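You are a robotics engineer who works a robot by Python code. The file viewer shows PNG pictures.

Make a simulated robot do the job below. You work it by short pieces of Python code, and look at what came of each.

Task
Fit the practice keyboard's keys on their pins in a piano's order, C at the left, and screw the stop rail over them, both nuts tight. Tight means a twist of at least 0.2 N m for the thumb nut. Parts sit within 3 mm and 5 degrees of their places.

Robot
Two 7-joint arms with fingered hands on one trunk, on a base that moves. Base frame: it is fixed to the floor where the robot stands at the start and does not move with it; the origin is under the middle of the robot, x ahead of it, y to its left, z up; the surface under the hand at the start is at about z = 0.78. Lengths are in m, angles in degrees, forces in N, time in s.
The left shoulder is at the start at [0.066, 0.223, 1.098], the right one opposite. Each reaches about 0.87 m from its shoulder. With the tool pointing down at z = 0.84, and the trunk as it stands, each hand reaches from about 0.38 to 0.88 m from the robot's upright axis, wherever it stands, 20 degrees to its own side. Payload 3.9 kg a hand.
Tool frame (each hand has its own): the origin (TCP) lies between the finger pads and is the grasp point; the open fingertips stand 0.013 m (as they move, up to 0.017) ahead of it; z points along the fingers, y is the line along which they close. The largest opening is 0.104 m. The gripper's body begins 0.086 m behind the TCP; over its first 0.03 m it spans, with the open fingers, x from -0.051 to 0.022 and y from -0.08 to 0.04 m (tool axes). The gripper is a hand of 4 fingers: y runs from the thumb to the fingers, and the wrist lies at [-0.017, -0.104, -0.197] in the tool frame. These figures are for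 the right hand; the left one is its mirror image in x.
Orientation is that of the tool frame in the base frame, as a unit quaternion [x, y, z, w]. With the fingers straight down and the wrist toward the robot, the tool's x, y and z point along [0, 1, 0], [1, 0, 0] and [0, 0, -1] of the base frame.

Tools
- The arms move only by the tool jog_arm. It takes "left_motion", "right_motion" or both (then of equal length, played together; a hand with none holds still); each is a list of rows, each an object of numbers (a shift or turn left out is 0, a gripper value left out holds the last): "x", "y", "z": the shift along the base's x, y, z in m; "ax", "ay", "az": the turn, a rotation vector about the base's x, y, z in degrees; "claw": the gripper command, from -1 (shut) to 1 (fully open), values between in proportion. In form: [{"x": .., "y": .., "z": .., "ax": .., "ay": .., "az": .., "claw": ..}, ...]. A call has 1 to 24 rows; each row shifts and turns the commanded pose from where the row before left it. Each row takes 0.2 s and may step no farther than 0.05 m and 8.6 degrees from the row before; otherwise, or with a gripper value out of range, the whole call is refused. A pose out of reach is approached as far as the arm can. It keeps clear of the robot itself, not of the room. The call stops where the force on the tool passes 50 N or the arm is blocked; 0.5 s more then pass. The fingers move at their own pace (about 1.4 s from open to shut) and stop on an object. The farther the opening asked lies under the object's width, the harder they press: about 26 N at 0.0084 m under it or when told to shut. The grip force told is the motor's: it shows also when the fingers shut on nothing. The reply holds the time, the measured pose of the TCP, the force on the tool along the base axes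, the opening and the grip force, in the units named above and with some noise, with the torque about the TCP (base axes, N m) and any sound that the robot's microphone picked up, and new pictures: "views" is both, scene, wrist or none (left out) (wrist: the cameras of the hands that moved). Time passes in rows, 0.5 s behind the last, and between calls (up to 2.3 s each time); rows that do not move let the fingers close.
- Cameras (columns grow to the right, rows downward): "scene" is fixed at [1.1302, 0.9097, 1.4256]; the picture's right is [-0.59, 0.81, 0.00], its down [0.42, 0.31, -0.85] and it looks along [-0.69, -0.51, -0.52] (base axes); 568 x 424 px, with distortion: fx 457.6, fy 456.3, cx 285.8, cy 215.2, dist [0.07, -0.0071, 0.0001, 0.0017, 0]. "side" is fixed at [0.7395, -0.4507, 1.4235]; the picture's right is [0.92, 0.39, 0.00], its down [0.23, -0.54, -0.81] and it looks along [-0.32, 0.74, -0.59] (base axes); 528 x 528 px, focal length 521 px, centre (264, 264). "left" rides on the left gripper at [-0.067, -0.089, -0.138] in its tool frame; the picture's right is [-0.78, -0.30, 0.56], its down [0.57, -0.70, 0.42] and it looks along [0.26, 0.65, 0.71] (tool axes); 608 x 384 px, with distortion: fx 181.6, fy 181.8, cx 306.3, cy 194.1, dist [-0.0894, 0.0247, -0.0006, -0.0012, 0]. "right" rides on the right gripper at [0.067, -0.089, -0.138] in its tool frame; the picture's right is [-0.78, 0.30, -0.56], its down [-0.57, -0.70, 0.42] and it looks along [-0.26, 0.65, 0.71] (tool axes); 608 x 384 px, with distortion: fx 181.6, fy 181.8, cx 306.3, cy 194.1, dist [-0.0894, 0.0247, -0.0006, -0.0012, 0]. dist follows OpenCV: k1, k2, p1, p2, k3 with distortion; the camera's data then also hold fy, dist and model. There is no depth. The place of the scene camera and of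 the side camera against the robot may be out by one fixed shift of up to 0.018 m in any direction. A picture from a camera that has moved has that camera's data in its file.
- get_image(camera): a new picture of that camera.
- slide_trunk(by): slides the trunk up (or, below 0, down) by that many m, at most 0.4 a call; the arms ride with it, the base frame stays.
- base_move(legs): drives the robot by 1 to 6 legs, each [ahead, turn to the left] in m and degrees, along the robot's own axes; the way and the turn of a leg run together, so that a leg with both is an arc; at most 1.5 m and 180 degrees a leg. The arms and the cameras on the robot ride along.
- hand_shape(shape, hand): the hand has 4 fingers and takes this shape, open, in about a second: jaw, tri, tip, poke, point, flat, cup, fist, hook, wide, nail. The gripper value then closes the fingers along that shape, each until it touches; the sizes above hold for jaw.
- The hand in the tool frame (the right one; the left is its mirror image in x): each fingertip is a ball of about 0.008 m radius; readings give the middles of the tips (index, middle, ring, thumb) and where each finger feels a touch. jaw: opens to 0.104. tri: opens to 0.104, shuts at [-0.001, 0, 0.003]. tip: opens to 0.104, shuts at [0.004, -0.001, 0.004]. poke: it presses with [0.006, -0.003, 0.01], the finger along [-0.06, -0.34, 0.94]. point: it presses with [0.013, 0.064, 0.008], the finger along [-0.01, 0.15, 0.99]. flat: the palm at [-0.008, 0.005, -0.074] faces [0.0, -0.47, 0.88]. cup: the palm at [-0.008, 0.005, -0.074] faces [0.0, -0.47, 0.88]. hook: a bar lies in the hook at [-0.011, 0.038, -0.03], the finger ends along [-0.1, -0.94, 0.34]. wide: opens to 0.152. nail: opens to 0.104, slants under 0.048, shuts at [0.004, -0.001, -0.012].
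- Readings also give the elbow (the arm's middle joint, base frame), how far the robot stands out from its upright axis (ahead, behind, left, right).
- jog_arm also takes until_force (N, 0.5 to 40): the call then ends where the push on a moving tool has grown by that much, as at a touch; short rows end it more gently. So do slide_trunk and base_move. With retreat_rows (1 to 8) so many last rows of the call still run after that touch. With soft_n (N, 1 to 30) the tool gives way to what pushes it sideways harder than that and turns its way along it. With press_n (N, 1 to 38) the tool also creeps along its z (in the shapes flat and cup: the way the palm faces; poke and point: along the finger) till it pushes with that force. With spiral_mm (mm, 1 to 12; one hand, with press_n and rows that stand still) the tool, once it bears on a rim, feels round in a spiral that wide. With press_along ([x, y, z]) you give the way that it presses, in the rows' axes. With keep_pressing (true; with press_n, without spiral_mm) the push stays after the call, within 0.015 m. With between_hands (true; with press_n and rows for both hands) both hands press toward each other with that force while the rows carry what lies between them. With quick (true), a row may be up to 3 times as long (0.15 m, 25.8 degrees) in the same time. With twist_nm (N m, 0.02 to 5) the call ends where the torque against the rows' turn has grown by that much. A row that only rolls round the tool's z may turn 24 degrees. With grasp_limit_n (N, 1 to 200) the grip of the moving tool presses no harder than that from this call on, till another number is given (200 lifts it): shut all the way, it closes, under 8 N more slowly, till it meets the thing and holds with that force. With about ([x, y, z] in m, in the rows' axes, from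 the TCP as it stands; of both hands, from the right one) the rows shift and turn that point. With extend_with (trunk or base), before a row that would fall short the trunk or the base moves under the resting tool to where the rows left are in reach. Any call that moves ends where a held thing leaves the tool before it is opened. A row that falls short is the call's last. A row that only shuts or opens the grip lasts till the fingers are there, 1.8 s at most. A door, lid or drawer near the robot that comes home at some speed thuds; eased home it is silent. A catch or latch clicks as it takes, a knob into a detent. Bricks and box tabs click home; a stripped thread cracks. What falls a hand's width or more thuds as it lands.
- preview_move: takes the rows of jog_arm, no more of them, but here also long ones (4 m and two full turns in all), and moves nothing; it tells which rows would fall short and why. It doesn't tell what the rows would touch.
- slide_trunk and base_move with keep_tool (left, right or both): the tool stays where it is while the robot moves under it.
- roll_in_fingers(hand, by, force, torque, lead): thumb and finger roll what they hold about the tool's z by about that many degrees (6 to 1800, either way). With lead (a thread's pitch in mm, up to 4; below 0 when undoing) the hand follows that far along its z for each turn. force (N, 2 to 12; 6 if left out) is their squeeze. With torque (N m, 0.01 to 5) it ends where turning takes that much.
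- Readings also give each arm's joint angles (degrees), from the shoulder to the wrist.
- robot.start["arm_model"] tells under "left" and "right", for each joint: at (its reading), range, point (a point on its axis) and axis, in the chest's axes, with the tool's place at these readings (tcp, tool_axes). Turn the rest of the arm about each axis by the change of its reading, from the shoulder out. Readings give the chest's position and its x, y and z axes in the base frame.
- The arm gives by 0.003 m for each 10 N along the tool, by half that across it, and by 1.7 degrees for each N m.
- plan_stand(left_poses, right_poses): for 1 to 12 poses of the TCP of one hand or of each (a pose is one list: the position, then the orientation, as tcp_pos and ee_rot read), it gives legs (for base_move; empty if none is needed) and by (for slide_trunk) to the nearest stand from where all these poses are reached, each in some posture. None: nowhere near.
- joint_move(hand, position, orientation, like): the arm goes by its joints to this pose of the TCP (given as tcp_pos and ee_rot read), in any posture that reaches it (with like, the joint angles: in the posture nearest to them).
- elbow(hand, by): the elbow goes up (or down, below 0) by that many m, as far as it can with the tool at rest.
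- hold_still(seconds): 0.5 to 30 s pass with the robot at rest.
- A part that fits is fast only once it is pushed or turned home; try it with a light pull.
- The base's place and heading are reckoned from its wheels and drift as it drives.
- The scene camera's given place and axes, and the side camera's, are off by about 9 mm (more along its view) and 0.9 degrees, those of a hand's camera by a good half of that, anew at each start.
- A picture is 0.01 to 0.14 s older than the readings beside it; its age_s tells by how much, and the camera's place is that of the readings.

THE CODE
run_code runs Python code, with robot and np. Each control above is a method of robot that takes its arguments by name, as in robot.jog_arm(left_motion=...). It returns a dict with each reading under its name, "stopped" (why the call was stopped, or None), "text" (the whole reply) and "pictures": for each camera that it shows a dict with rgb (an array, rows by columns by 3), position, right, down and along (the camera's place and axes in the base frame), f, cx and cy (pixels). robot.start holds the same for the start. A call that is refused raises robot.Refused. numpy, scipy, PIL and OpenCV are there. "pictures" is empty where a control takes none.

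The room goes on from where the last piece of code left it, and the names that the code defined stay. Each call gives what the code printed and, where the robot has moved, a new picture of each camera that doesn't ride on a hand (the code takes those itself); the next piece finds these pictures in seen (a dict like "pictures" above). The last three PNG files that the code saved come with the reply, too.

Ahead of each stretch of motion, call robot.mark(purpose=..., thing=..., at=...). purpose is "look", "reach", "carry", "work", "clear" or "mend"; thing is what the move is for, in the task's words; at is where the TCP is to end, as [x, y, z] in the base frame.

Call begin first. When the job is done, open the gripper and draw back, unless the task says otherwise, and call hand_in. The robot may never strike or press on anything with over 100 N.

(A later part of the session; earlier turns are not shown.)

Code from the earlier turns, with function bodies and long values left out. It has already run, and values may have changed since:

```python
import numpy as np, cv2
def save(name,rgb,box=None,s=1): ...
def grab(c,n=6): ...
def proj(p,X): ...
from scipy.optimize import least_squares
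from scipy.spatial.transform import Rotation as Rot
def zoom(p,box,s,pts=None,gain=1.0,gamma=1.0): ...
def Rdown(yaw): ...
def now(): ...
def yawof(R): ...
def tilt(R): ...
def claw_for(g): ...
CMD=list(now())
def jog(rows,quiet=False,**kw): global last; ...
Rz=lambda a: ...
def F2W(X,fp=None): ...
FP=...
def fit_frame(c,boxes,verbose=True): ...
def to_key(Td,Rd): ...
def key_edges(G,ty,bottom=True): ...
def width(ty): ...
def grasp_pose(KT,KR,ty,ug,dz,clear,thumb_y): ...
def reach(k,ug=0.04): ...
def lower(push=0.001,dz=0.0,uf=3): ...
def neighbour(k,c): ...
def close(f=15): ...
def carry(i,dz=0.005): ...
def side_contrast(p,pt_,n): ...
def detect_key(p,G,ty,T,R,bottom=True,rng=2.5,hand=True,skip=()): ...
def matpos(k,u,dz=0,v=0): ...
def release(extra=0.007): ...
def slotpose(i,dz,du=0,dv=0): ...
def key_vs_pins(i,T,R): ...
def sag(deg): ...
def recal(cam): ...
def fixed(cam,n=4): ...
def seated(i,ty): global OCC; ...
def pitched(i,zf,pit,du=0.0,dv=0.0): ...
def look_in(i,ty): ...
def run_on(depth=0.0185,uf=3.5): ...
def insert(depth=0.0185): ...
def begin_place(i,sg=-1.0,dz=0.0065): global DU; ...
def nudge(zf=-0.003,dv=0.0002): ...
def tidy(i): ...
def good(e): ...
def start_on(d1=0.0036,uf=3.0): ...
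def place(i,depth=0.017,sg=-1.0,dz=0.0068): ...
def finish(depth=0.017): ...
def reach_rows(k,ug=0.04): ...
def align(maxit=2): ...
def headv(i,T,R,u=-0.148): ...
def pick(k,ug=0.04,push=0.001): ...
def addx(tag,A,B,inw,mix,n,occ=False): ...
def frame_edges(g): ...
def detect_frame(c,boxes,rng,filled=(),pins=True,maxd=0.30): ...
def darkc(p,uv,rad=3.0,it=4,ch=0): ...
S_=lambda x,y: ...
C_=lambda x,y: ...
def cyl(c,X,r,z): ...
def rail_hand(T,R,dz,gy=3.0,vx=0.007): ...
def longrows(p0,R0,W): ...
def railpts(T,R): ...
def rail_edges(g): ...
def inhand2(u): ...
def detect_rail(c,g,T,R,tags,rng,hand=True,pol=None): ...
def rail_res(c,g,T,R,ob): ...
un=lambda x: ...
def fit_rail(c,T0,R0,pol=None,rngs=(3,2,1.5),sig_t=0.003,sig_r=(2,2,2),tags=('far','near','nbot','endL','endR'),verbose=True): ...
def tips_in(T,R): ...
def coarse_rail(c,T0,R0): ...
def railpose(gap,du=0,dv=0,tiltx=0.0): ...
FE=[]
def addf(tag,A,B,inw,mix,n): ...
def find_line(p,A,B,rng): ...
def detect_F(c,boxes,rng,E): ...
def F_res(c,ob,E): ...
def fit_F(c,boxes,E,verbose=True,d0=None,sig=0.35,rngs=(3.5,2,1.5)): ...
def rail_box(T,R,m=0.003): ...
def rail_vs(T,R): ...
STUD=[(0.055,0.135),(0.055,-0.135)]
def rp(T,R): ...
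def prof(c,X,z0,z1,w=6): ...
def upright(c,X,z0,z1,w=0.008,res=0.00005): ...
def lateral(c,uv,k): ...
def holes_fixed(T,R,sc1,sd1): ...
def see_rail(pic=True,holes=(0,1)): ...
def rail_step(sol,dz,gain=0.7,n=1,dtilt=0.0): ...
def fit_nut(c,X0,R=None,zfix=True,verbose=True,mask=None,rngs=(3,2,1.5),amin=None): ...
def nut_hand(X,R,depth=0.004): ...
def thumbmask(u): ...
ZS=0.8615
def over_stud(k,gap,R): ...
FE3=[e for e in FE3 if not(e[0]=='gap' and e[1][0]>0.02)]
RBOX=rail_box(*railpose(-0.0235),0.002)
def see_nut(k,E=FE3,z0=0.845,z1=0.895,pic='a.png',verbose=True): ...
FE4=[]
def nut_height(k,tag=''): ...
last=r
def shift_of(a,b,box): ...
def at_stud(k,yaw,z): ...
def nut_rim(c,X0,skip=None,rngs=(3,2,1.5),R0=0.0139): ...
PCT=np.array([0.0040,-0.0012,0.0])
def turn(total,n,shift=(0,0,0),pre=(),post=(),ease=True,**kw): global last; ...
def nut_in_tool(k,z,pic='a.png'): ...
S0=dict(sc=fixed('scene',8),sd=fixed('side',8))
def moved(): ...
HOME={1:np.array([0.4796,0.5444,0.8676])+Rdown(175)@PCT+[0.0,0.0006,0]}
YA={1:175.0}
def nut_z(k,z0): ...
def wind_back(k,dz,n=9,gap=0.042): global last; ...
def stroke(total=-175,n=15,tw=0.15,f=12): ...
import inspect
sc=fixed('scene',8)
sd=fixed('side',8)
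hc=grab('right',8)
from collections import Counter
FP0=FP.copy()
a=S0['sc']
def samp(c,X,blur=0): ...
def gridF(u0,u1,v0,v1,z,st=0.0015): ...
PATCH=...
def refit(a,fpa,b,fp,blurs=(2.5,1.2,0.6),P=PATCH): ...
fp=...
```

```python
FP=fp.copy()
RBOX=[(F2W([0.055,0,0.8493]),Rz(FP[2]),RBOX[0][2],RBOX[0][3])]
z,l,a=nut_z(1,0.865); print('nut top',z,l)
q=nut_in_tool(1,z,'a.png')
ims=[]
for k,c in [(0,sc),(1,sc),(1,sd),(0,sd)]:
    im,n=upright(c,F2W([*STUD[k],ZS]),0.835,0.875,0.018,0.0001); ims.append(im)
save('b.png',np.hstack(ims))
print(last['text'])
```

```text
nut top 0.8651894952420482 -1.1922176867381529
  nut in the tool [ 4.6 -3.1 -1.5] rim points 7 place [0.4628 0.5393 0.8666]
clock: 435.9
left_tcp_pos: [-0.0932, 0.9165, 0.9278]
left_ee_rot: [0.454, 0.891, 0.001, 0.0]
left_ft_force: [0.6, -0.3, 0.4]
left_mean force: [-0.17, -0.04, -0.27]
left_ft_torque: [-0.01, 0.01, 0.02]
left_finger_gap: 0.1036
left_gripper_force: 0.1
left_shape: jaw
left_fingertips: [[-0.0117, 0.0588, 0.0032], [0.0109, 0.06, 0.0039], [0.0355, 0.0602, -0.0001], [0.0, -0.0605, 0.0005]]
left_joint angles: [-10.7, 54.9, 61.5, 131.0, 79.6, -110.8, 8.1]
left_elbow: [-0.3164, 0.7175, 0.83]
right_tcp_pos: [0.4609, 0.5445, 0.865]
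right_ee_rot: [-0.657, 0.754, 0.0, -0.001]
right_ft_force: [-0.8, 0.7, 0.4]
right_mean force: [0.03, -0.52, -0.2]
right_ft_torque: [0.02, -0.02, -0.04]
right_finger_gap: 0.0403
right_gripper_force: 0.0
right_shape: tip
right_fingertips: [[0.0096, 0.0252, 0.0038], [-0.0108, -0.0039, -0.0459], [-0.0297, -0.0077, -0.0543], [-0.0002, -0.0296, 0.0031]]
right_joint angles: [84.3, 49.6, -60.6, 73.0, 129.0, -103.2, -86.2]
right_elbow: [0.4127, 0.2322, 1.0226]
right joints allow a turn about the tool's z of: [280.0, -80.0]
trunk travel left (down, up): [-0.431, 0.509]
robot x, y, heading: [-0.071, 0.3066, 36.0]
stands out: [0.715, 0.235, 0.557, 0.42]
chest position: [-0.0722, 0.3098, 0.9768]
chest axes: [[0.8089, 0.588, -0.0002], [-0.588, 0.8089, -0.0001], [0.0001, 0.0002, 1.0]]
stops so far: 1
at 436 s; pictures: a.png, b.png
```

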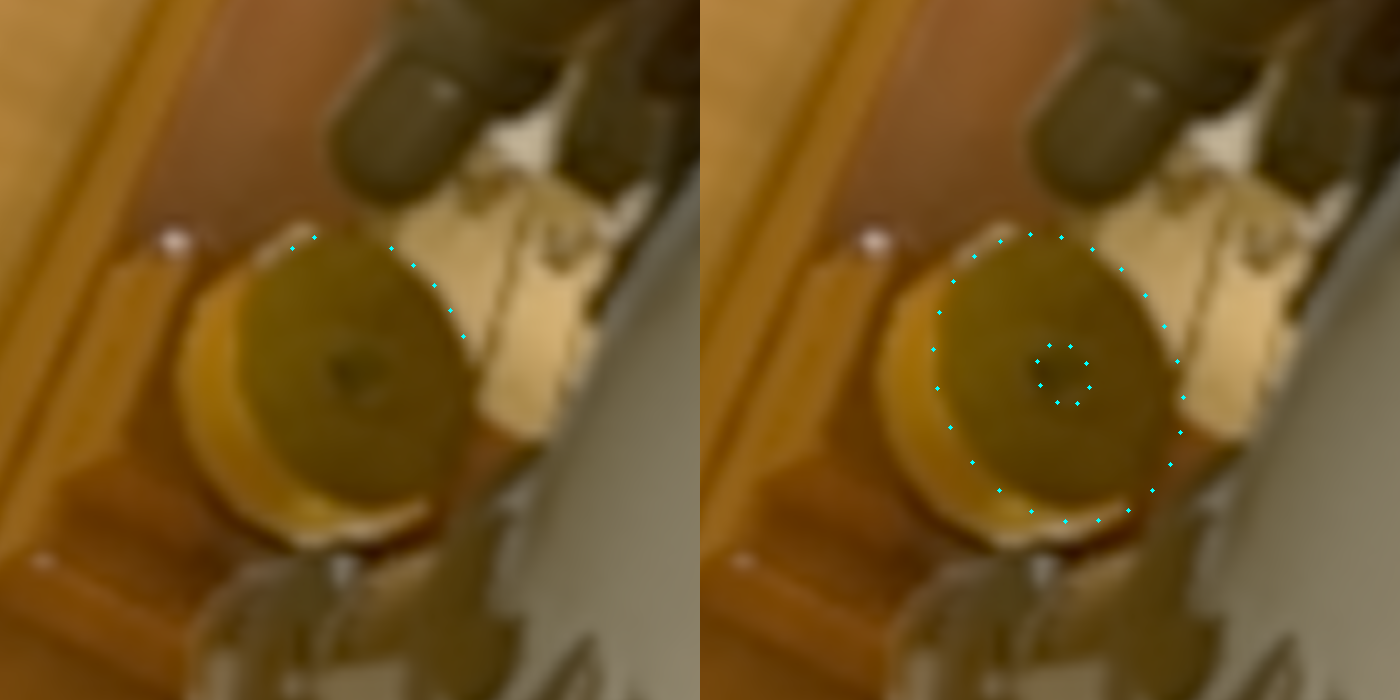

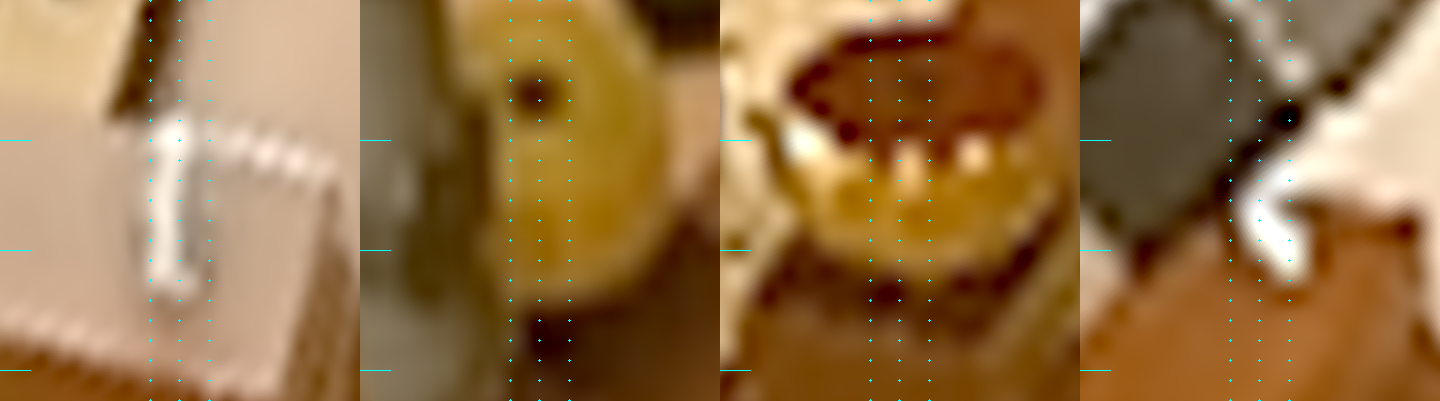

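```python
HOME[1]=np.array([0.4628,0.5393,0.8650])   # measured pinch point at the start yaw
def pinch():
    p,R=now(); return p+R@PCT
def short(r,tag=''):
    p,R=now(); print(tag,'t',r['clock'],'pinch',(p+R@PCT).round(4),'yaw %.1f'%yawof(R),'tilt',tilt(R).round(1),'F',r['right_ft_force'],'T',r['right_ft_torque'],'gap',r['right_finger_gap'],'grip',r['right_gripper_force'],'stop',r['stopped'],'J',np.round(r['right_joint angles']).astype(int).tolist(),'elb',r['right_elbow'][2], [l for l in r['text'].split('\n') if 'sound' in l or 'heard' in l or 'touch' in l])
def grip(k,f=12,g=0.7):
    d=(HOME[k]-pinch())*g; rows=[]
    if np.linalg.norm(d)>0.0007: rows.append(dict(x=float(d[0]),y=float(d[1]),z=float(d[2]),claw=claw_for(0.036)))
    r=jog(rows+[dict(claw=-1)],quiet=True,grasp_limit_n=f); short(r,'grip d=%s'%(d*1000).round(1)); return r
def roll(total,n,**kw):
    global last
    w=np.ones(n); 
    if n>=4: w[0]=0.6; w[-1]=0.6
    rows=[dict(az=float(total*a/w.sum())) for a in w]
    R=now()[1]
    r=robot.jog_arm(right_motion=rows,about=[float(x) for x in R@PCT],**kw); last=r; CMD[:]=list(now()); short(r,'turn'); return r
def back(k,gap=0.056,step=12.0,yaw=None):
    global last
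    yaw=YA[k] if yaw is None else yaw
    p,R=now(); tot=(yaw-yawof(R))%360; d=HOME[k]-(p+R@PCT)
    corr=np.degrees(Rot.from_matrix(Rdown(yaw)@(Rz(np.radians(tot))@R).T).as_rotvec())
    main=tot-18; n=max(1,int(np.ceil(main/step+0.4))); w=np.ones(n); w[0]=0.6
    rows=[dict(claw=claw_for(gap))]+[dict(az=float(main*a/w.sum())) for a in w]
    for a in (8,6,4): rows.append(dict(az=float(a),ax=float(corr[0]/3),ay=float(corr[1]/3),x=float(d[0]/3),y=float(d[1]/3),z=float(d[2]/3)))
    r=robot.jog_arm(right_motion=rows,about=[float(x) for x in R@PCT]); last=r; CMD[:]=list(now()); short(r,'back d=%s'%(d*1000).round(1)); return r
S1=dict(sc=fixed('scene',8),fp=FP.copy())
def kb():
    b=fixed('scene',8); f,e=refit(S1['sc'],S1['fp'],b,FP,blurs=(1.2,0.6)); print('  keyboard moved',((f-S1['fp'])[:2]*1000).round(2),'mm',np.degrees(f[2]-S1['fp'][2]).round(2),'deg; fit',e.round(1)); return f
robot.mark(purpose='work',thing='right thumb nut',at=[0.4625,0.5435,0.865])
r=grip(1)
if np.linalg.norm(r['right_ft_force'])<5:
    r=roll(-172,15,soft_n=2,twist_nm=0.15)
    print(nut_z(1,0.8645)[:2]); kb()
```

```text
grip d=[ 1.3 -0.6 -0. ] t 437.7 pinch [0.4637 0.5393 0.8642] yaw 171.9 tilt [-0.1  0.1] F [-1.0, -1.1, -0.5] T [0.0, 0.01, -0.02] gap 0.023 grip 11.9 stop None J [84, 50, -60, 73, 129, -104, -86] elb 1.0265 ['right_touch: [[0.0073, 0.0107, 0.004], -, -, [0.0001, -0.0145, 0.002]]']
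turn t 441.1 pinch [0.4644 0.5383 0.864 ] yaw 1.5 tilt [1.  0.1] F [1.3, -2.5, 1.1] T [-0.05, -0.02, 0.03] gap 0.023 grip 12.1 stop None J [86, 65, -74, 122, 64, -98, 109] elb 1.048 ['right_touch: [[0.0066, 0.0107, 0.0043], -, -, [0.001, -0.0137, 0.0021]]']
(np.float64(0.8692975315626094), np.float64(0.7927754484437329))
  keyboard moved [-0.01  0.  ] mm -0.0 deg; fit 2.7
at 441 s; pictures: scene, side
```

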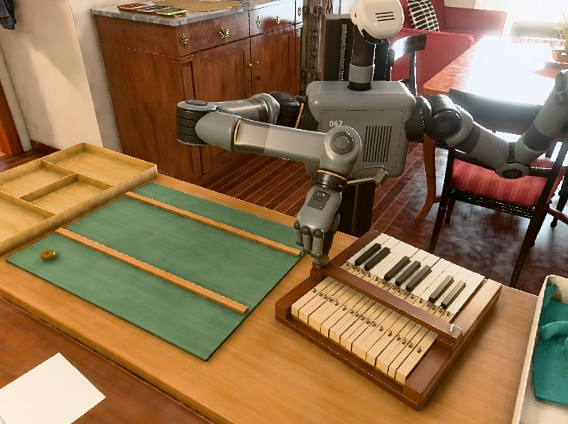

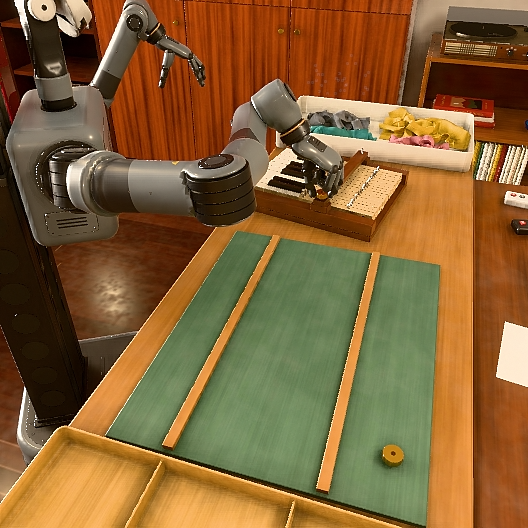

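```python
r=back(1)
z,l,a=nut_z(1,0.8648); print('nut top',round(z,4),round(l,2)); kb()
q=nut_in_tool(1,z,'a.png')
```

```text
back d=[-1.6  1.   1. ] t 446.2 pinch [0.4643 0.5387 0.8657] yaw 171.7 tilt [0.6 0.1] F [-0.2, 0.7, -0.6] T [0.03, 0.0, 0.01] gap 0.0558 grip 0.2 stop None J [82, 50, -57, 74, 127, -104, -85] elb 1.0151 []
nut top 0.8649 -0.9
  keyboard moved [-0.    0.01] mm -0.0 deg; fit 1.3
  nut in the tool [ 4.4 -1.9 -0.6] rim points 6 place [0.4649 0.5382 0.8663]
at 446 s; pictures: scene, side, a.png
```

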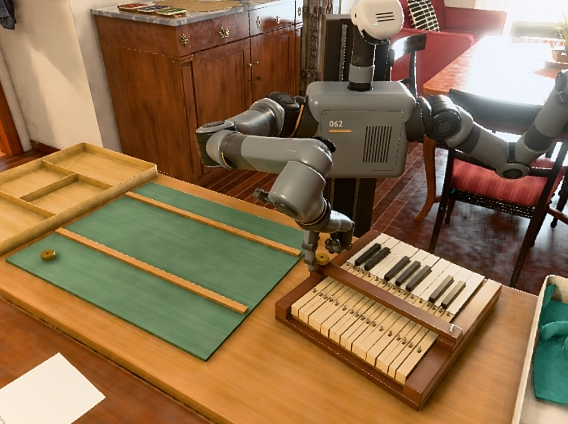

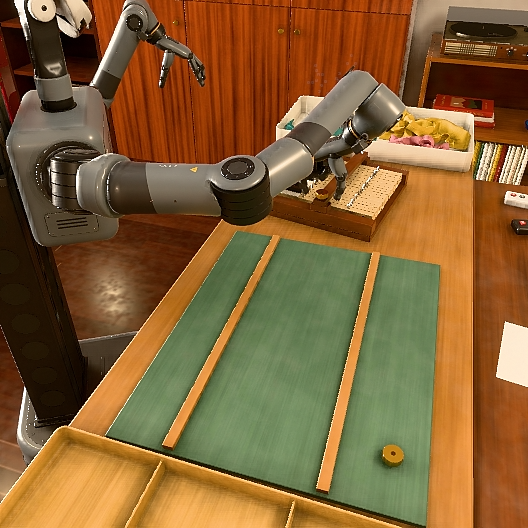

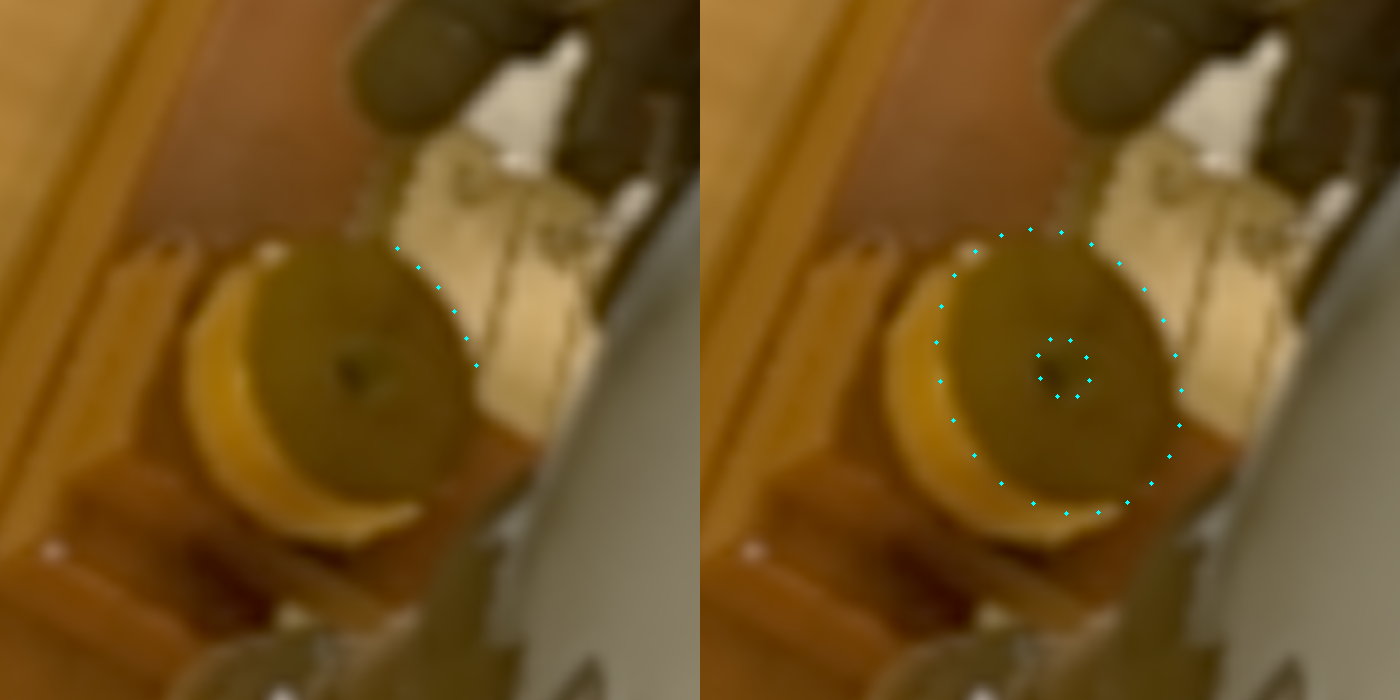

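```python
HOME[1]=np.array([0.4640,0.5389,0.8648])
def grip(k,f=12,g=0.7,thr=0.0012):
    d=(HOME[k]-pinch())*g; rows=[]
    if np.linalg.norm(d)>thr: rows.append(dict(x=float(d[0]),y=float(d[1]),z=float(d[2]),claw=claw_for(0.036)))
    r=jog(rows+[dict(claw=-1)],quiet=True,grasp_limit_n=f); short(r,'grip d=%s'%(d*1000).round(1)); return r
for i in range(2):
    r=grip(1)
    if np.linalg.norm(r['right_ft_force'])>5: break
    r=roll(-172,15,soft_n=2,twist_nm=0.15)
    if r['stopped'] or abs(r['right_ft_torque'][2])>0.09: print(r['text']); break
    r=back(1)
    z,l,a=nut_z(1,0.8643); print('nut top',round(z,4),round(l,2)); f_=kb()
    if np.linalg.norm((f_-S1['fp'])[:2])>0.001: break
```

```text
grip d=[-0.2  0.1 -0.6] t 448.1 pinch [0.4637 0.5393 0.8651] yaw 171.7 tilt [ 0.6 -0. ] F [-2.4, -0.8, -0.6] T [-0.01, 0.0, 0.01] gap 0.0218 grip 5.2 stop None J [82, 50, -57, 74, 127, -104, -85] elb 1.0129 ['right_touch: [[0.0062, 0.01, 0.0037], -, -, [0.0017, -0.016, 0.0028]]']
turn t 451.5 pinch [0.465  0.537  0.8644] yaw -0.1 tilt [ 0.2 -0.2] F [1.3, -1.3, -0.7] T [-0.01, -0.05, 0.02] gap 0.0205 grip 11.9 stop None J [83, 62, -70, 121, 63, -102, 109] elb 1.0315 ['right_touch: [[0.0058, 0.0114, 0.0042], -, -, [0.0019, -0.016, 0.002]]']
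back d=[-1.   1.9  0.4] t 456.6 pinch [0.4653 0.5406 0.8655] yaw 171.9 tilt [0.4 0.2] F [-0.5, -0.1, 0.6] T [0.0, -0.03, 0.01] gap 0.0565 grip 0.0 stop None J [80, 48, -53, 73, 124, -106, -84] elb 1.0053 []
nut top 0.8646 -0.77
  keyboard moved [-0.01 -0.  ] mm -0.0 deg; fit 1.1
grip d=[-0.9 -1.2 -0.5] t 458.9 pinch [0.4631 0.5405 0.8661] yaw 171.7 tilt [0.3 0.1] F [-0.9, 0.7, -0.9] T [0.01, 0.04, -0.04] gap 0.0203 grip 12.2 stop None J [80, 48, -53, 74, 124, -106, -84] elb 1.0055 ['right_touch: [[0.0082, 0.0106, 0.0041], -, -, [0.0012, -0.0163, 0.0022]]']
turn t 462.3 pinch [0.4648 0.54   0.8658] yaw 0.5 tilt [ 0.2 -0. ] F [3.6, -2.5, 0.2] T [0.0, -0.02, 0.01] gap 0.0203 grip 11.8 stop None J [79, 61, -66, 121, 60, -104, 107] elb 1.0174 ['right_touch: [[0.0063, 0.0102, 0.0037], -, -, [0.0004, -0.0152, 0.0026]]']
back d=[-0.8 -1.1 -1. ] t 467.6 pinch [0.463  0.5374 0.8657] yaw 172.2 tilt [ 0.3 -0.2] F [0.6, 0.7, 0.1] T [-0.02, 0.03, 0.05] gap 0.0569 grip 0.0 stop None J [78, 47, -49, 74, 122, -108, -83] elb 0.9956 []
nut top 0.8644 -0.89
  keyboard moved [-0.02  0.  ] mm -0.0 deg; fit 1.4
at 468 s; pictures: scene, side
```

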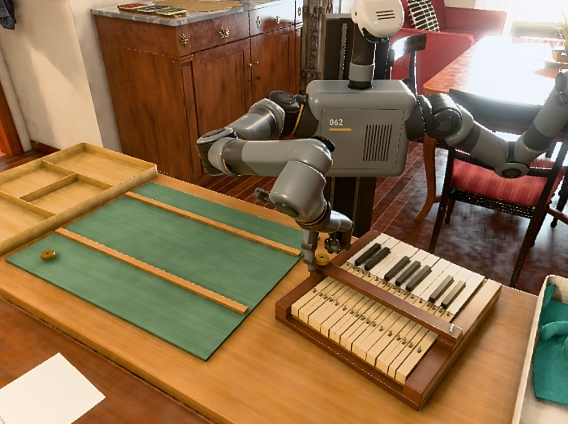

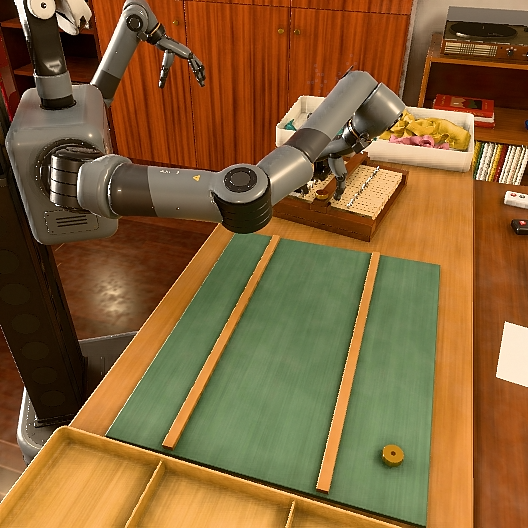

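```python
sc2=fixed('scene',16); sd2=fixed('side',16)
X=F2W([*STUD[1],ZS])
ims=[upright(c,X,0.835,0.875,0.018,0.0001)[0] for c in (sc,sc2,sd,sd2)]
save('b.png',np.hstack(ims))
u=proj(sd2,X).round().astype(int).ravel(); print(u)
print('side nut shift px',shift_of(sd,sd2,(u[0]-5,u[1]-7,u[0]+6,u[1]+5)), 'px per mm',proj(sd2,X)-proj(sd2,X+[0,0,0.001]))
u=proj(sc2,X).round().astype(int).ravel(); print(u)
print('scene nut shift px',shift_of(sc,sc2,(u[0]-1,u[1]-8,u[0]+8,u[1]+7)), 'px per mm',proj(sc2,X)-proj(sc2,X+[0,0,0.001]))
q=nut_in_tool(1,0.8638,'a.png')
rows=[dict(az=-172/15)]*15
print(robot.preview_move(right_motion=rows)['text'][:600])
```

```text
[321 193]
side nut shift px (array([-0.23,  0.51], dtype=float32), 0.869) px per mm [-0.03205926  0.40331803]
[322 258]
scene nut shift px (array([ 1.18, -1.  ], dtype=float32), 0.739) px per mm [-0.02365805  0.40122242]
  nut in the tool [ 2.  -0.4  0.5] rim points 6 place [0.4626 0.5395 0.8652]
every row is in reach
right fingertips at the last pose, as now bent (base frame): [[0.498, 0.552, 0.861], [0.46, 0.531, 0.911], [0.456, 0.513, 0.919], [0.426, 0.542, 0.862]]
at 468 s; pictures: scene, side, b.png, a.png
```

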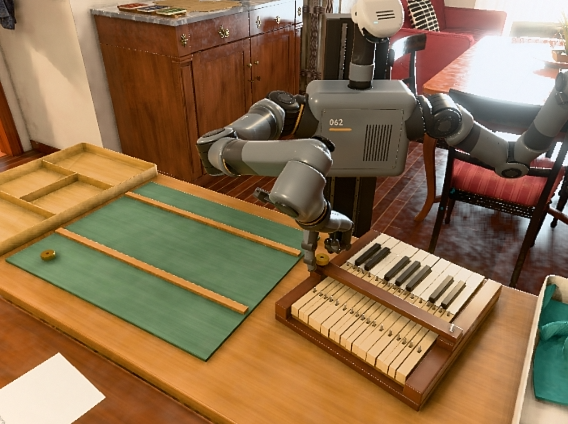

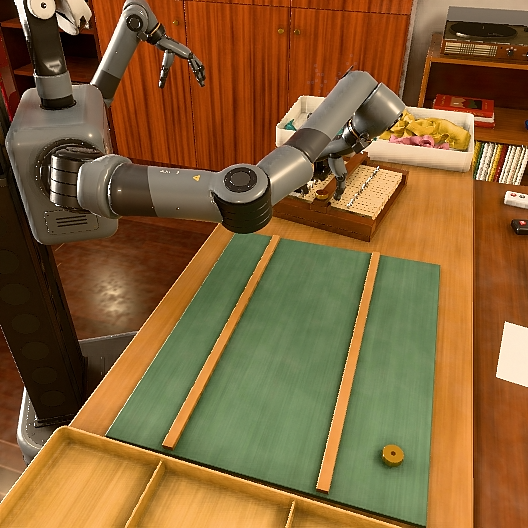

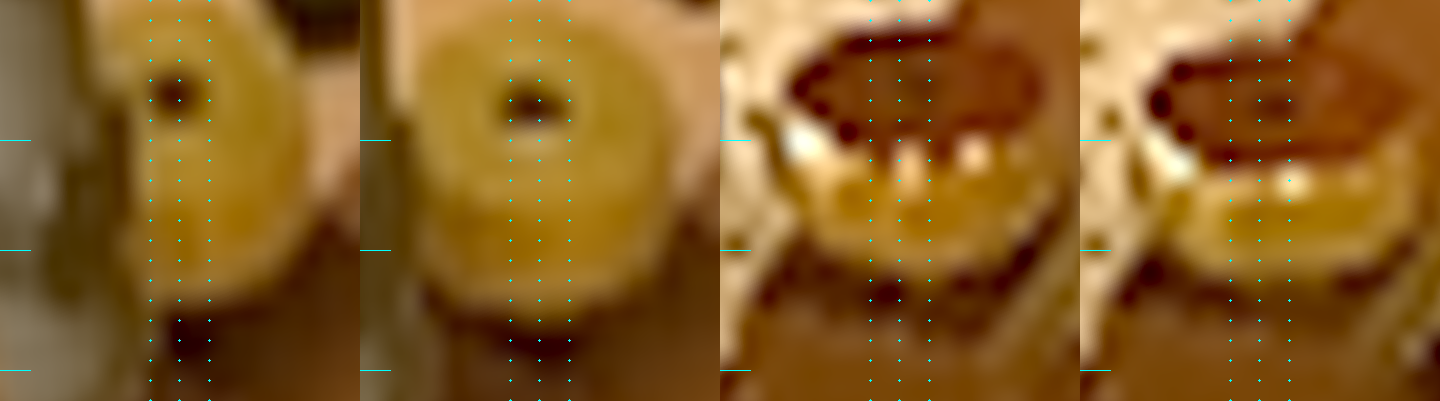

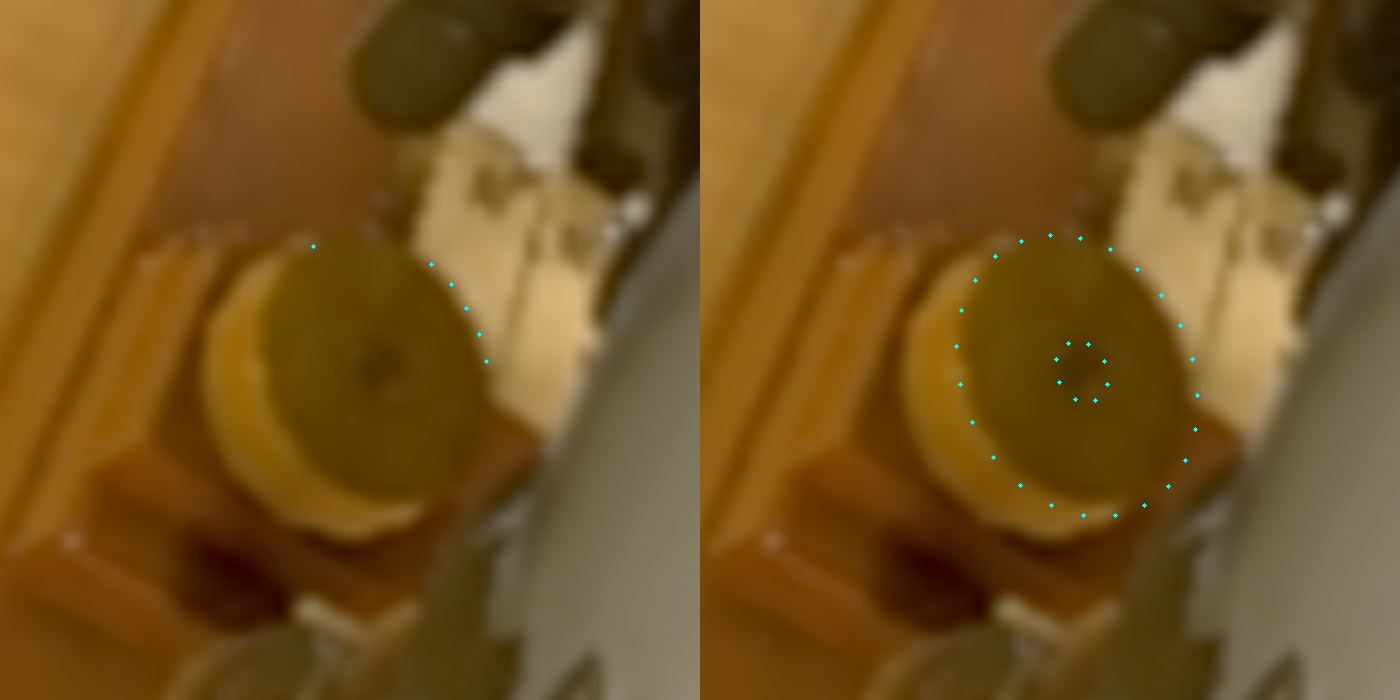

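```python
HOME[1]=np.array([0.4637,0.5391,0.8648])
for i in range(2):
    r=grip(1)
    if np.linalg.norm(r['right_ft_force'])>5: break
    r=roll(-172,16,soft_n=2,twist_nm=0.15)
    if r['stopped'] or abs(r['right_ft_torque'][2])>0.09 or yawof(now()[1])>8: print(r['text']); kb(); break
    if r['right_joint angles'][5]<-110: print('wrist near its end'); break
    r=back(1)
    z,l,a=nut_z(1,0.8640); print('nut top',round(z,4),round(l,2)); f_=kb()
    if np.linalg.norm((f_-S1['fp'])[:2])>0.001 or r['right_joint angles'][5]<-111: break
```

```text
grip d=[ 0.5  1.2 -0.6] t 469.8 pinch [0.4641 0.5384 0.8649] yaw 172.0 tilt [ 0.3 -0.1] F [-0.4, -1.0, -0.4] T [0.05, 0.01, 0.0] gap 0.0225 grip 11.9 stop None J [78, 47, -49, 74, 121, -108, -83] elb 0.9959 ['right_touch: [[0.0074, 0.011, 0.0034], -, -, [0.0015, -0.0141, 0.002]]']
turn t 473.4 pinch [0.4634 0.5397 0.8641] yaw 0.2 tilt [ 0.7 -0.1] F [1.5, -1.8, 0.7] T [0.0, -0.02, -0.01] gap 0.0216 grip 12.2 stop None J [74, 59, -62, 121, 57, -106, 106] elb 0.9997 ['right_touch: [[0.0077, 0.0104, 0.0039], -, -, [0.0023, -0.0138, 0.0016]]']
back d=[ 0.3 -0.6  0.7] t 478.7 pinch [0.464  0.5373 0.864 ] yaw 172.0 tilt [0.8 0. ] F [-0.3, -0.8, 0.0] T [0.03, -0.01, -0.05] gap 0.0563 grip 0.0 stop None J [77, 47, -49, 75, 122, -108, -83] elb 0.9943 []
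nut top 0.8641 -0.55
  keyboard moved [-0.02  0.01] mm -0.0 deg; fit 1.6
grip d=[-0.2  1.3  0.5] t 480.8 pinch [0.463  0.5375 0.8651] yaw 171.9 tilt [ 0.5 -0.2] F [-0.6, -0.7, -0.1] T [-0.01, 0.03, -0.02] gap 0.022 grip 11.8 stop None J [77, 47, -49, 74, 121, -108, -83] elb 0.9923 ['right_touch: [[0.0077, 0.0104, 0.0046], -, -, [0.0006, -0.0148, 0.0027]]']
turn t 485.3 pinch [0.4655 0.5371 0.8645] yaw 8.6 tilt [-0.6 -0. ] F [0.3, -2.7, -0.2] T [0.02, -0.03, 0.12] gap 0.0206 grip 12.1 stop stopped in row 16 (right hand): the torque grew by the amount asked; the commanded pose is now the measured one J [74, 62, -61, 122, 57, -102, 98] elb 1.0018 ['right_touch: [[0.007, 0.0106, 0.0041], -, -, [0.002, -0.0147, 0.0013]]']
clock: 485.3
left_tcp_pos: [-0.0927, 0.9149, 0.9283]
left_ee_rot: [0.454, 0.891, 0.0, 0.0]
left_ft_force: [0.4, 0.1, 0.2]
left_ft_torque: [0.02, -0.01, -0.02]
left_finger_gap: 0.1036
left_gripper_force: 0.1
left_shape: jaw
left_fingertips: [[-0.0117, 0.0588, 0.0032], [0.0109, 0.06, 0.0039], [0.0355, 0.0602, -0.0001], [0.0, -0.0605, 0.0005]]
left_joint angles: [-10.9, 54.8, 61.5, 131.1, 79.6, -110.6, 8.1]
left_elbow: [-0.3179, 0.7159, 0.8327]
right_tcp_pos: [0.4685, 0.5338, 0.865]
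right_ee_rot: [0.651, 0.759, -0.003, 0.003]
right_ft_force: [0.3, -2.7, -0.2]
right_ft_torque: [0.02, -0.03, 0.12]
right_finger_gap: 0.0206
right_gripper_force: 12.1
right_shape: tip
right_fingertips: [[0.0081, 0.0164, 0.0042], [-0.0114, -0.002, -0.0572], [-0.0301, -0.0039, -0.0643], [0.0006, -0.0211, 0.0025]]
right_touch: [[0.007, 0.0106, 0.0041], -, -, [0.002, -0.0147, 0.0013]]
right_joint angles: [73.8, 61.5, -61.0, 122.2, 57.1, -101.7, 97.6]
right_elbow: [0.4204, 0.1625, 1.0018]
right joints allow a turn about the tool's z of: [110.0, -250.0]
trunk travel left (down, up): [-0.431, 0.509]
robot x, y, heading: [-0.0711, 0.3065, 36.0]
stands out: [0.616, 0.235, 0.557, 0.474]
chest position: [-0.071, 0.3102, 0.978]
chest axes: [[0.8089, 0.588, 0.0], [-0.588, 0.8089, 0.0004], [0.0002, -0.0003, 1.0]]
stops so far: 1
stopped in row 16 (right hand): the torque grew by the amount asked; the commanded pose is now the measured one
  keyboard moved [-0.02  0.01] mm -0.01 deg; fit 3.0
at 485 s; pictures: scene, side
```

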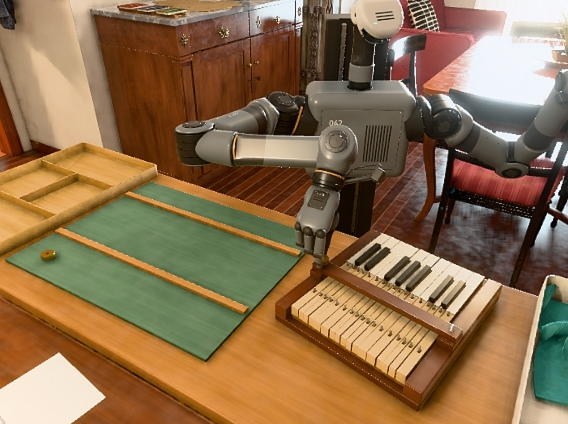

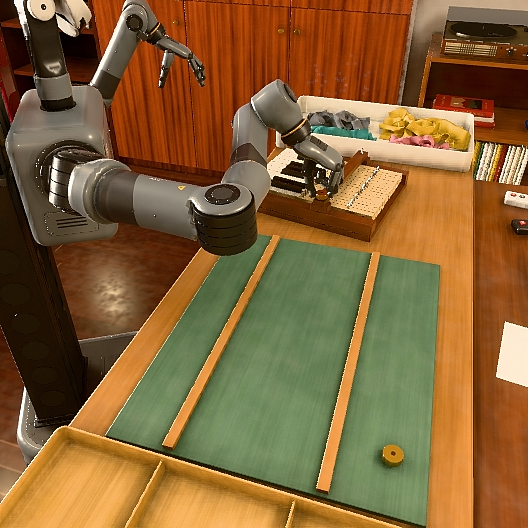

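```python
print(robot.preview_move(right_motion=[dict(az=-3.0)]*12)['text'][:200])
def tighten(total=-30,n=12,tw=0.22,f=20):
    global last
    R=now()[1]
    rows=([dict(claw=-1)] if f else [])+[dict(az=float(total/n))]*n
    kw=dict(grasp_limit_n=f) if f else {}
    r=robot.jog_arm(right_motion=rows,about=[float(x) for x in R@PCT],twist_nm=tw,**kw); last=r; CMD[:]=list(now()); short(r,'tighten')
    print([l for l in r['text'].split('\n')][-2:]); return r
H0=grab('right',10)
r=tighten()
kb()
H1=grab('right',10)
save('a.png',np.hstack([zoom(H0,(265,190,335,260),10,gamma=0.7),zoom(H1,(265,190,335,260),10,gamma=0.7)]))
```

```text
every row is in reach
right fingertips at the last pose, as now bent (base frame): [[0.485, 0.535, 0.862], [0.461, 0.527, 0.923], [0.45, 0.511, 0.931], [0.448, 0.545, 0.863]]
tighten t 488.3 pinch [0.4635 0.5392 0.8645] yaw -21.3 tilt [-0.5  0.3] F [1.1, -1.6, 0.6] T [0.0, -0.05, 0.22] gap 0.0194 grip 19.9 stop None J [93, 57, -79, 114, 74, -109, 129] elb 1.0609 ['right_touch: [[0.0052, 0.01, 0.0042], -, -, [0.0013, -0.0143, 0.0016]]']
['chest axes: [[0.8087, 0.5882, -0.0001], [-0.5882, 0.8087, 0.0001], [0.0002, -0.0001, 1.0]]', 'stops so far: 1']
  keyboard moved [-0.01  0.03] mm -0.01 deg; fit 3.2
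at 488 s; pictures: scene, side, a.png
```

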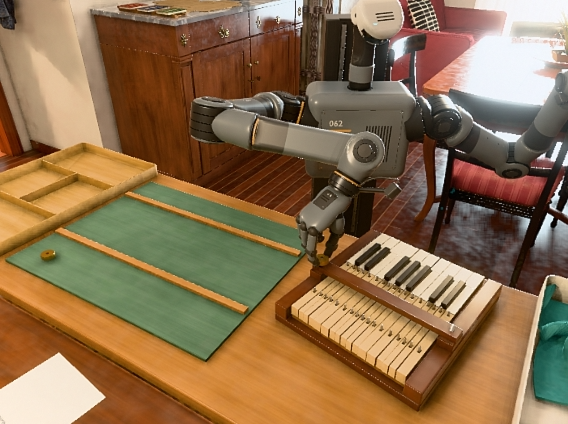

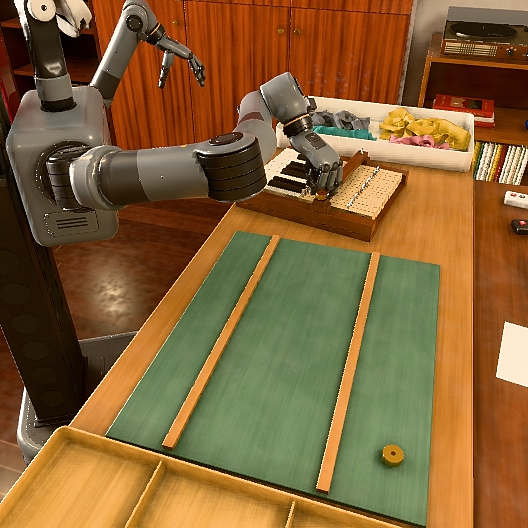

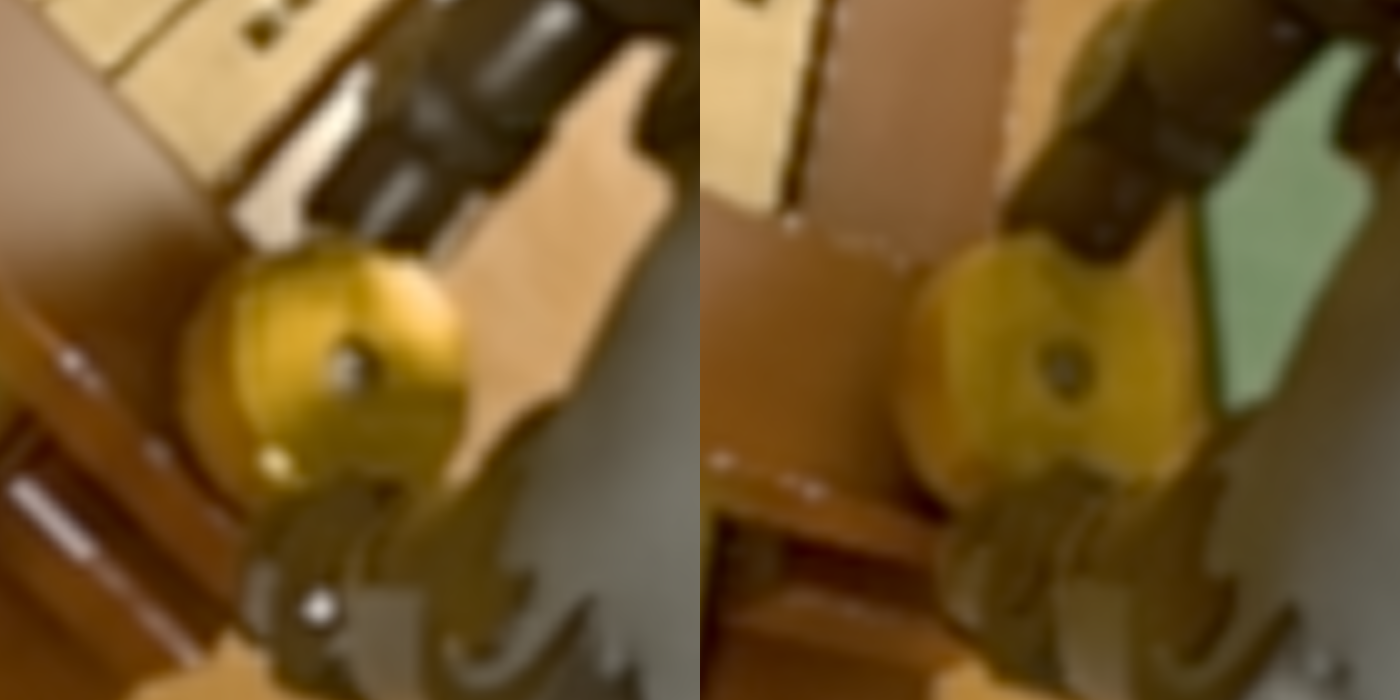

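```python
g=robot.get_image(camera='right'); print([k for k in g.keys()]); print(g['text'][:500])
print([l for l in last['text'].split('\n') if 'allow' in l])
print(robot.preview_move(right_motion=[dict(az=-2.5)]*14)['text'][:700])
print([ (j['range']) for j in robot.start['arm_model']['right']['joints']] if 'joints' in robot.start['arm_model']['right'] else robot.start['arm_model']['right'])
```

```text
['stopped', 'text', 'taken', 'pictures']
taken
["right joints allow a turn about the tool's z of: [80.0, -280.0]"]
every row is in reach
right fingertips at the last pose, as now bent (base frame): [[0.48, 0.527, 0.862], [0.455, 0.531, 0.923], [0.438, 0.522, 0.931], [0.453, 0.551, 0.864]]
{'at': [78.26, 34.76, -48.05, 119.25, 55.98, -112.62, 83.39], 'range': [[-66.0, 170.0], [-23.0, 147.0], [-147.0, 147.0], [2.0, 144.0], [-164.0, 164.0], [-115.0, 115.0], [-172.0, 172.0]], 'point': [[0.0699, -0.1537, 0.0001], [0.09, -0.2184, 0.0157], [0.1709, -0.2484, 0.0073], [0.3705, -0.2928, -0.001], [0.384, -0.1893, 0.0424], [0.3991, 0.016, 0.1654], [0.4322, 0.016, 0.1215]], 'axis': [[0.0, -0.9554, 0.2954], [-0.2034, -0.2892, -0.9354], [0.9334, -0.3457, -0.0961], [-0.0463, -0.3816, 0.9232], [-0.1456, 0.9169, 0.3717], [0.7932, -0.1163, 0.5978], [0.6019, -0.0001, -0.7986]], 'slides': [False, False, False, False, False, False, False], 'tcp': [0.5036, 0.0328, -0.0311], 'tool_axes': [[0.001, 1.0, 0.0006], [1.0, -0.001, 0.0], [0.0, 0.0006, -1.0]]}
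at 488 s; pictures: scene, side
```

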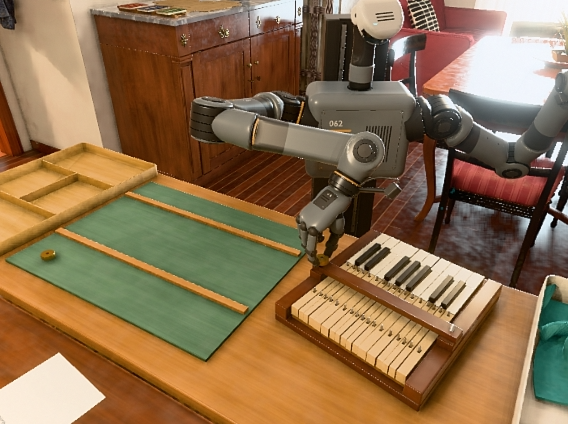

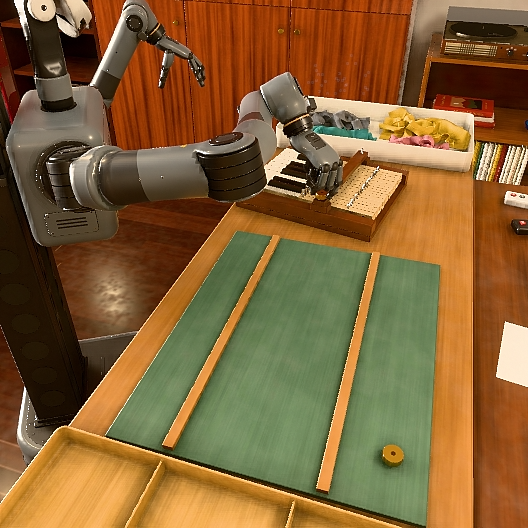

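```python
r=tighten(total=-25,n=10,tw=0.12,f=25)
kb()
H2=grab('right',10)
save('a.png',np.hstack([zoom(H1,(265,190,335,260),10,gamma=0.7),zoom(H2,(265,190,335,260),10,gamma=0.7)]))
```

```text
tighten t 491.6 pinch [0.4629 0.5349 0.866 ] yaw -46.2 tilt [-0.6  0.6] F [-3.5, -8.6, -0.1] T [-0.03, -0.01, 0.27] gap 0.0181 grip 25.7 stop None J [109, 50, -96, 103, 96, -108, 151] elb 1.1234 ['right_touch: [[0.0074, 0.0099, 0.0037], -, -, [0.0019, -0.015, 0.0016]]']
['chest axes: [[0.8087, 0.5882, 0.0013], [-0.5882, 0.8087, 0.0005], [-0.0008, -0.0012, 1.0]]', 'stops so far: 1']
  keyboard moved [-0.01  0.06] mm -0.01 deg; fit 3.4
at 492 s; pictures: scene, side, a.png
```

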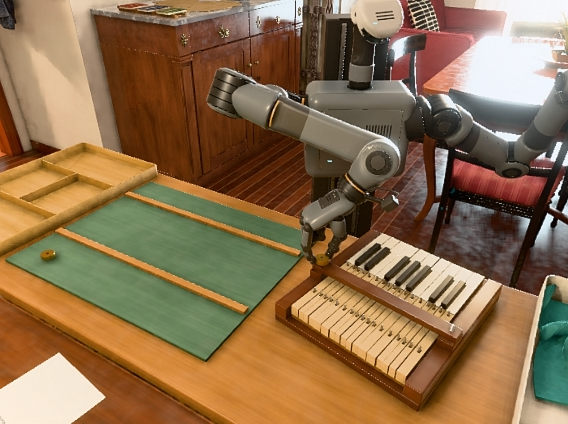

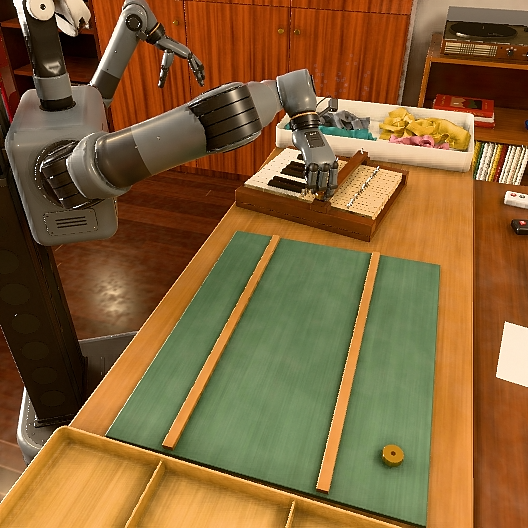

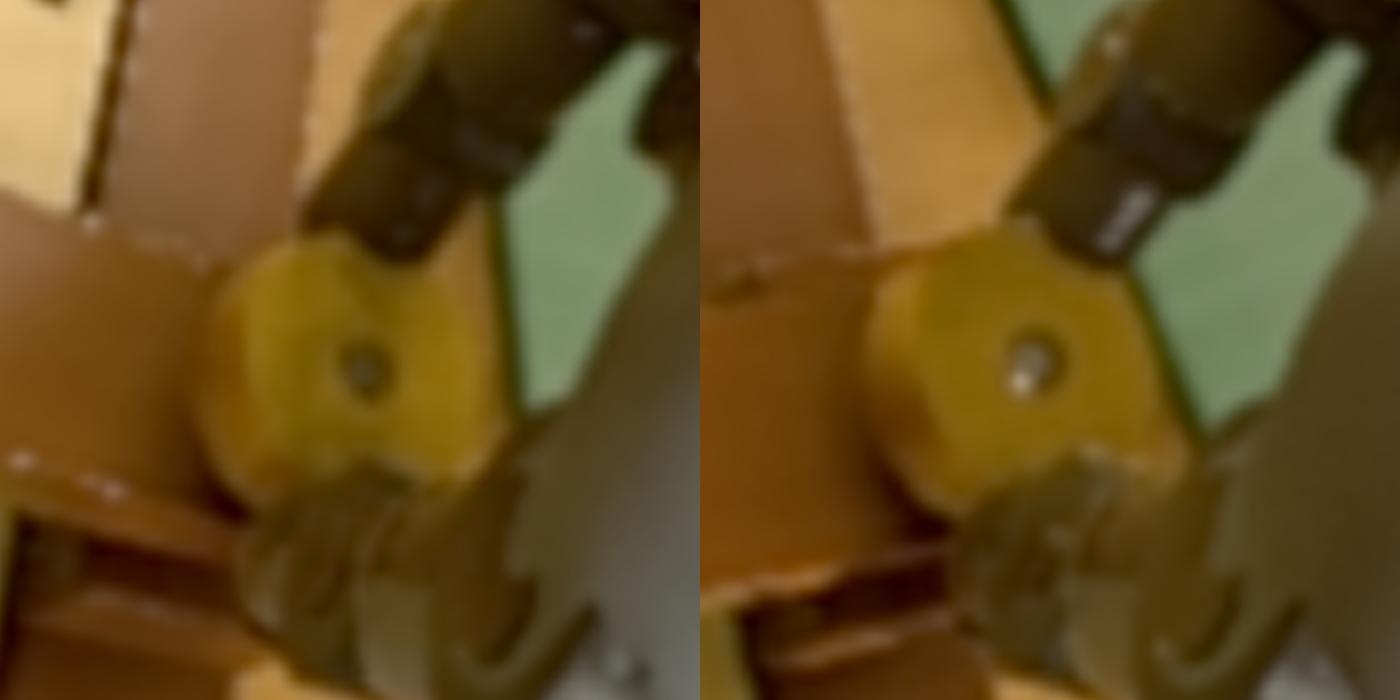

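```python
def tq(n=4):
    global last
    o=[]
    for i in range(n):
        r=robot.hold_still(seconds=0.5); last=r; o.append(np.r_[r['right_ft_force'],r['right_ft_torque']])
    o=np.array(o); p,R=now(); rr=R@np.array([0.0055,-0.0015,0]); m=o.mean(0)
    print(o); print('about the nut',round(m[5]-(rr[0]*m[1]-rr[1]*m[0]),3),'t',r['clock'])
tq(3); kb()
```

```text
[[-3.6  -9.    0.6   0.03 -0.04  0.26]
 [-4.   -8.2  -0.1  -0.01 -0.02  0.24]
 [-4.6  -8.3   0.8  -0.05  0.01  0.24]]
about the nut 0.252 t 493.1
  keyboard moved [-0.    0.08] mm -0.01 deg; fit 3.9
at 493 s; pictures: scene, side
```

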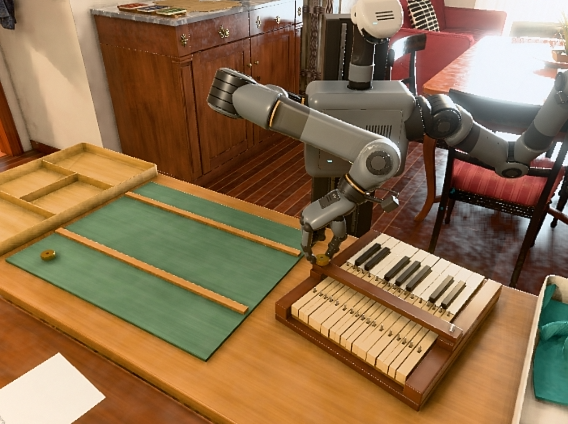

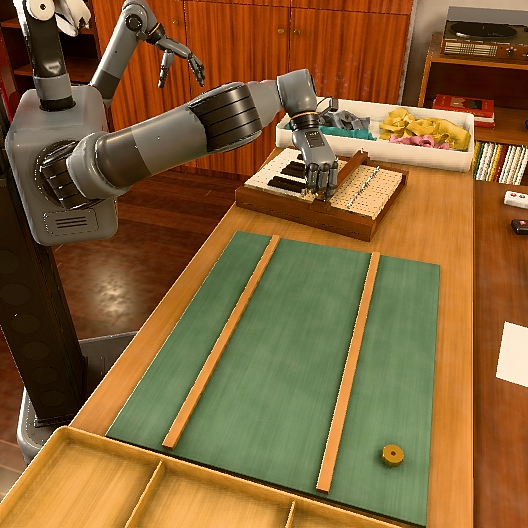

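```python
HOME[1]=np.array([0.4638,0.5372,0.8645])
r=back(1,yaw=28)
HOME[1]=np.array([0.4644,0.5384,0.8645])
q=nut_in_tool(1,0.8635,'a.png'); kb()
```

```text
back d=[ 1.1  2.4 -1.5] t 497.2 pinch [0.4659 0.541  0.8643] yaw 27.7 tilt [-0.   0.3] F [-0.2, 0.4, 0.4] T [0.0, 0.01, -0.02] gap 0.0557 grip 0.1 stop None J [106, 74, -99, 126, 68, -68, 89] elb 1.1154 []
  nut in the tool [ 1.6 -2.9 -0.6] rim points 8 place [0.4655 0.5381 0.8649]
  keyboard moved [0.01 0.1 ] mm -0.01 deg; fit 4.0
at 497 s; pictures: scene, side, a.png
```

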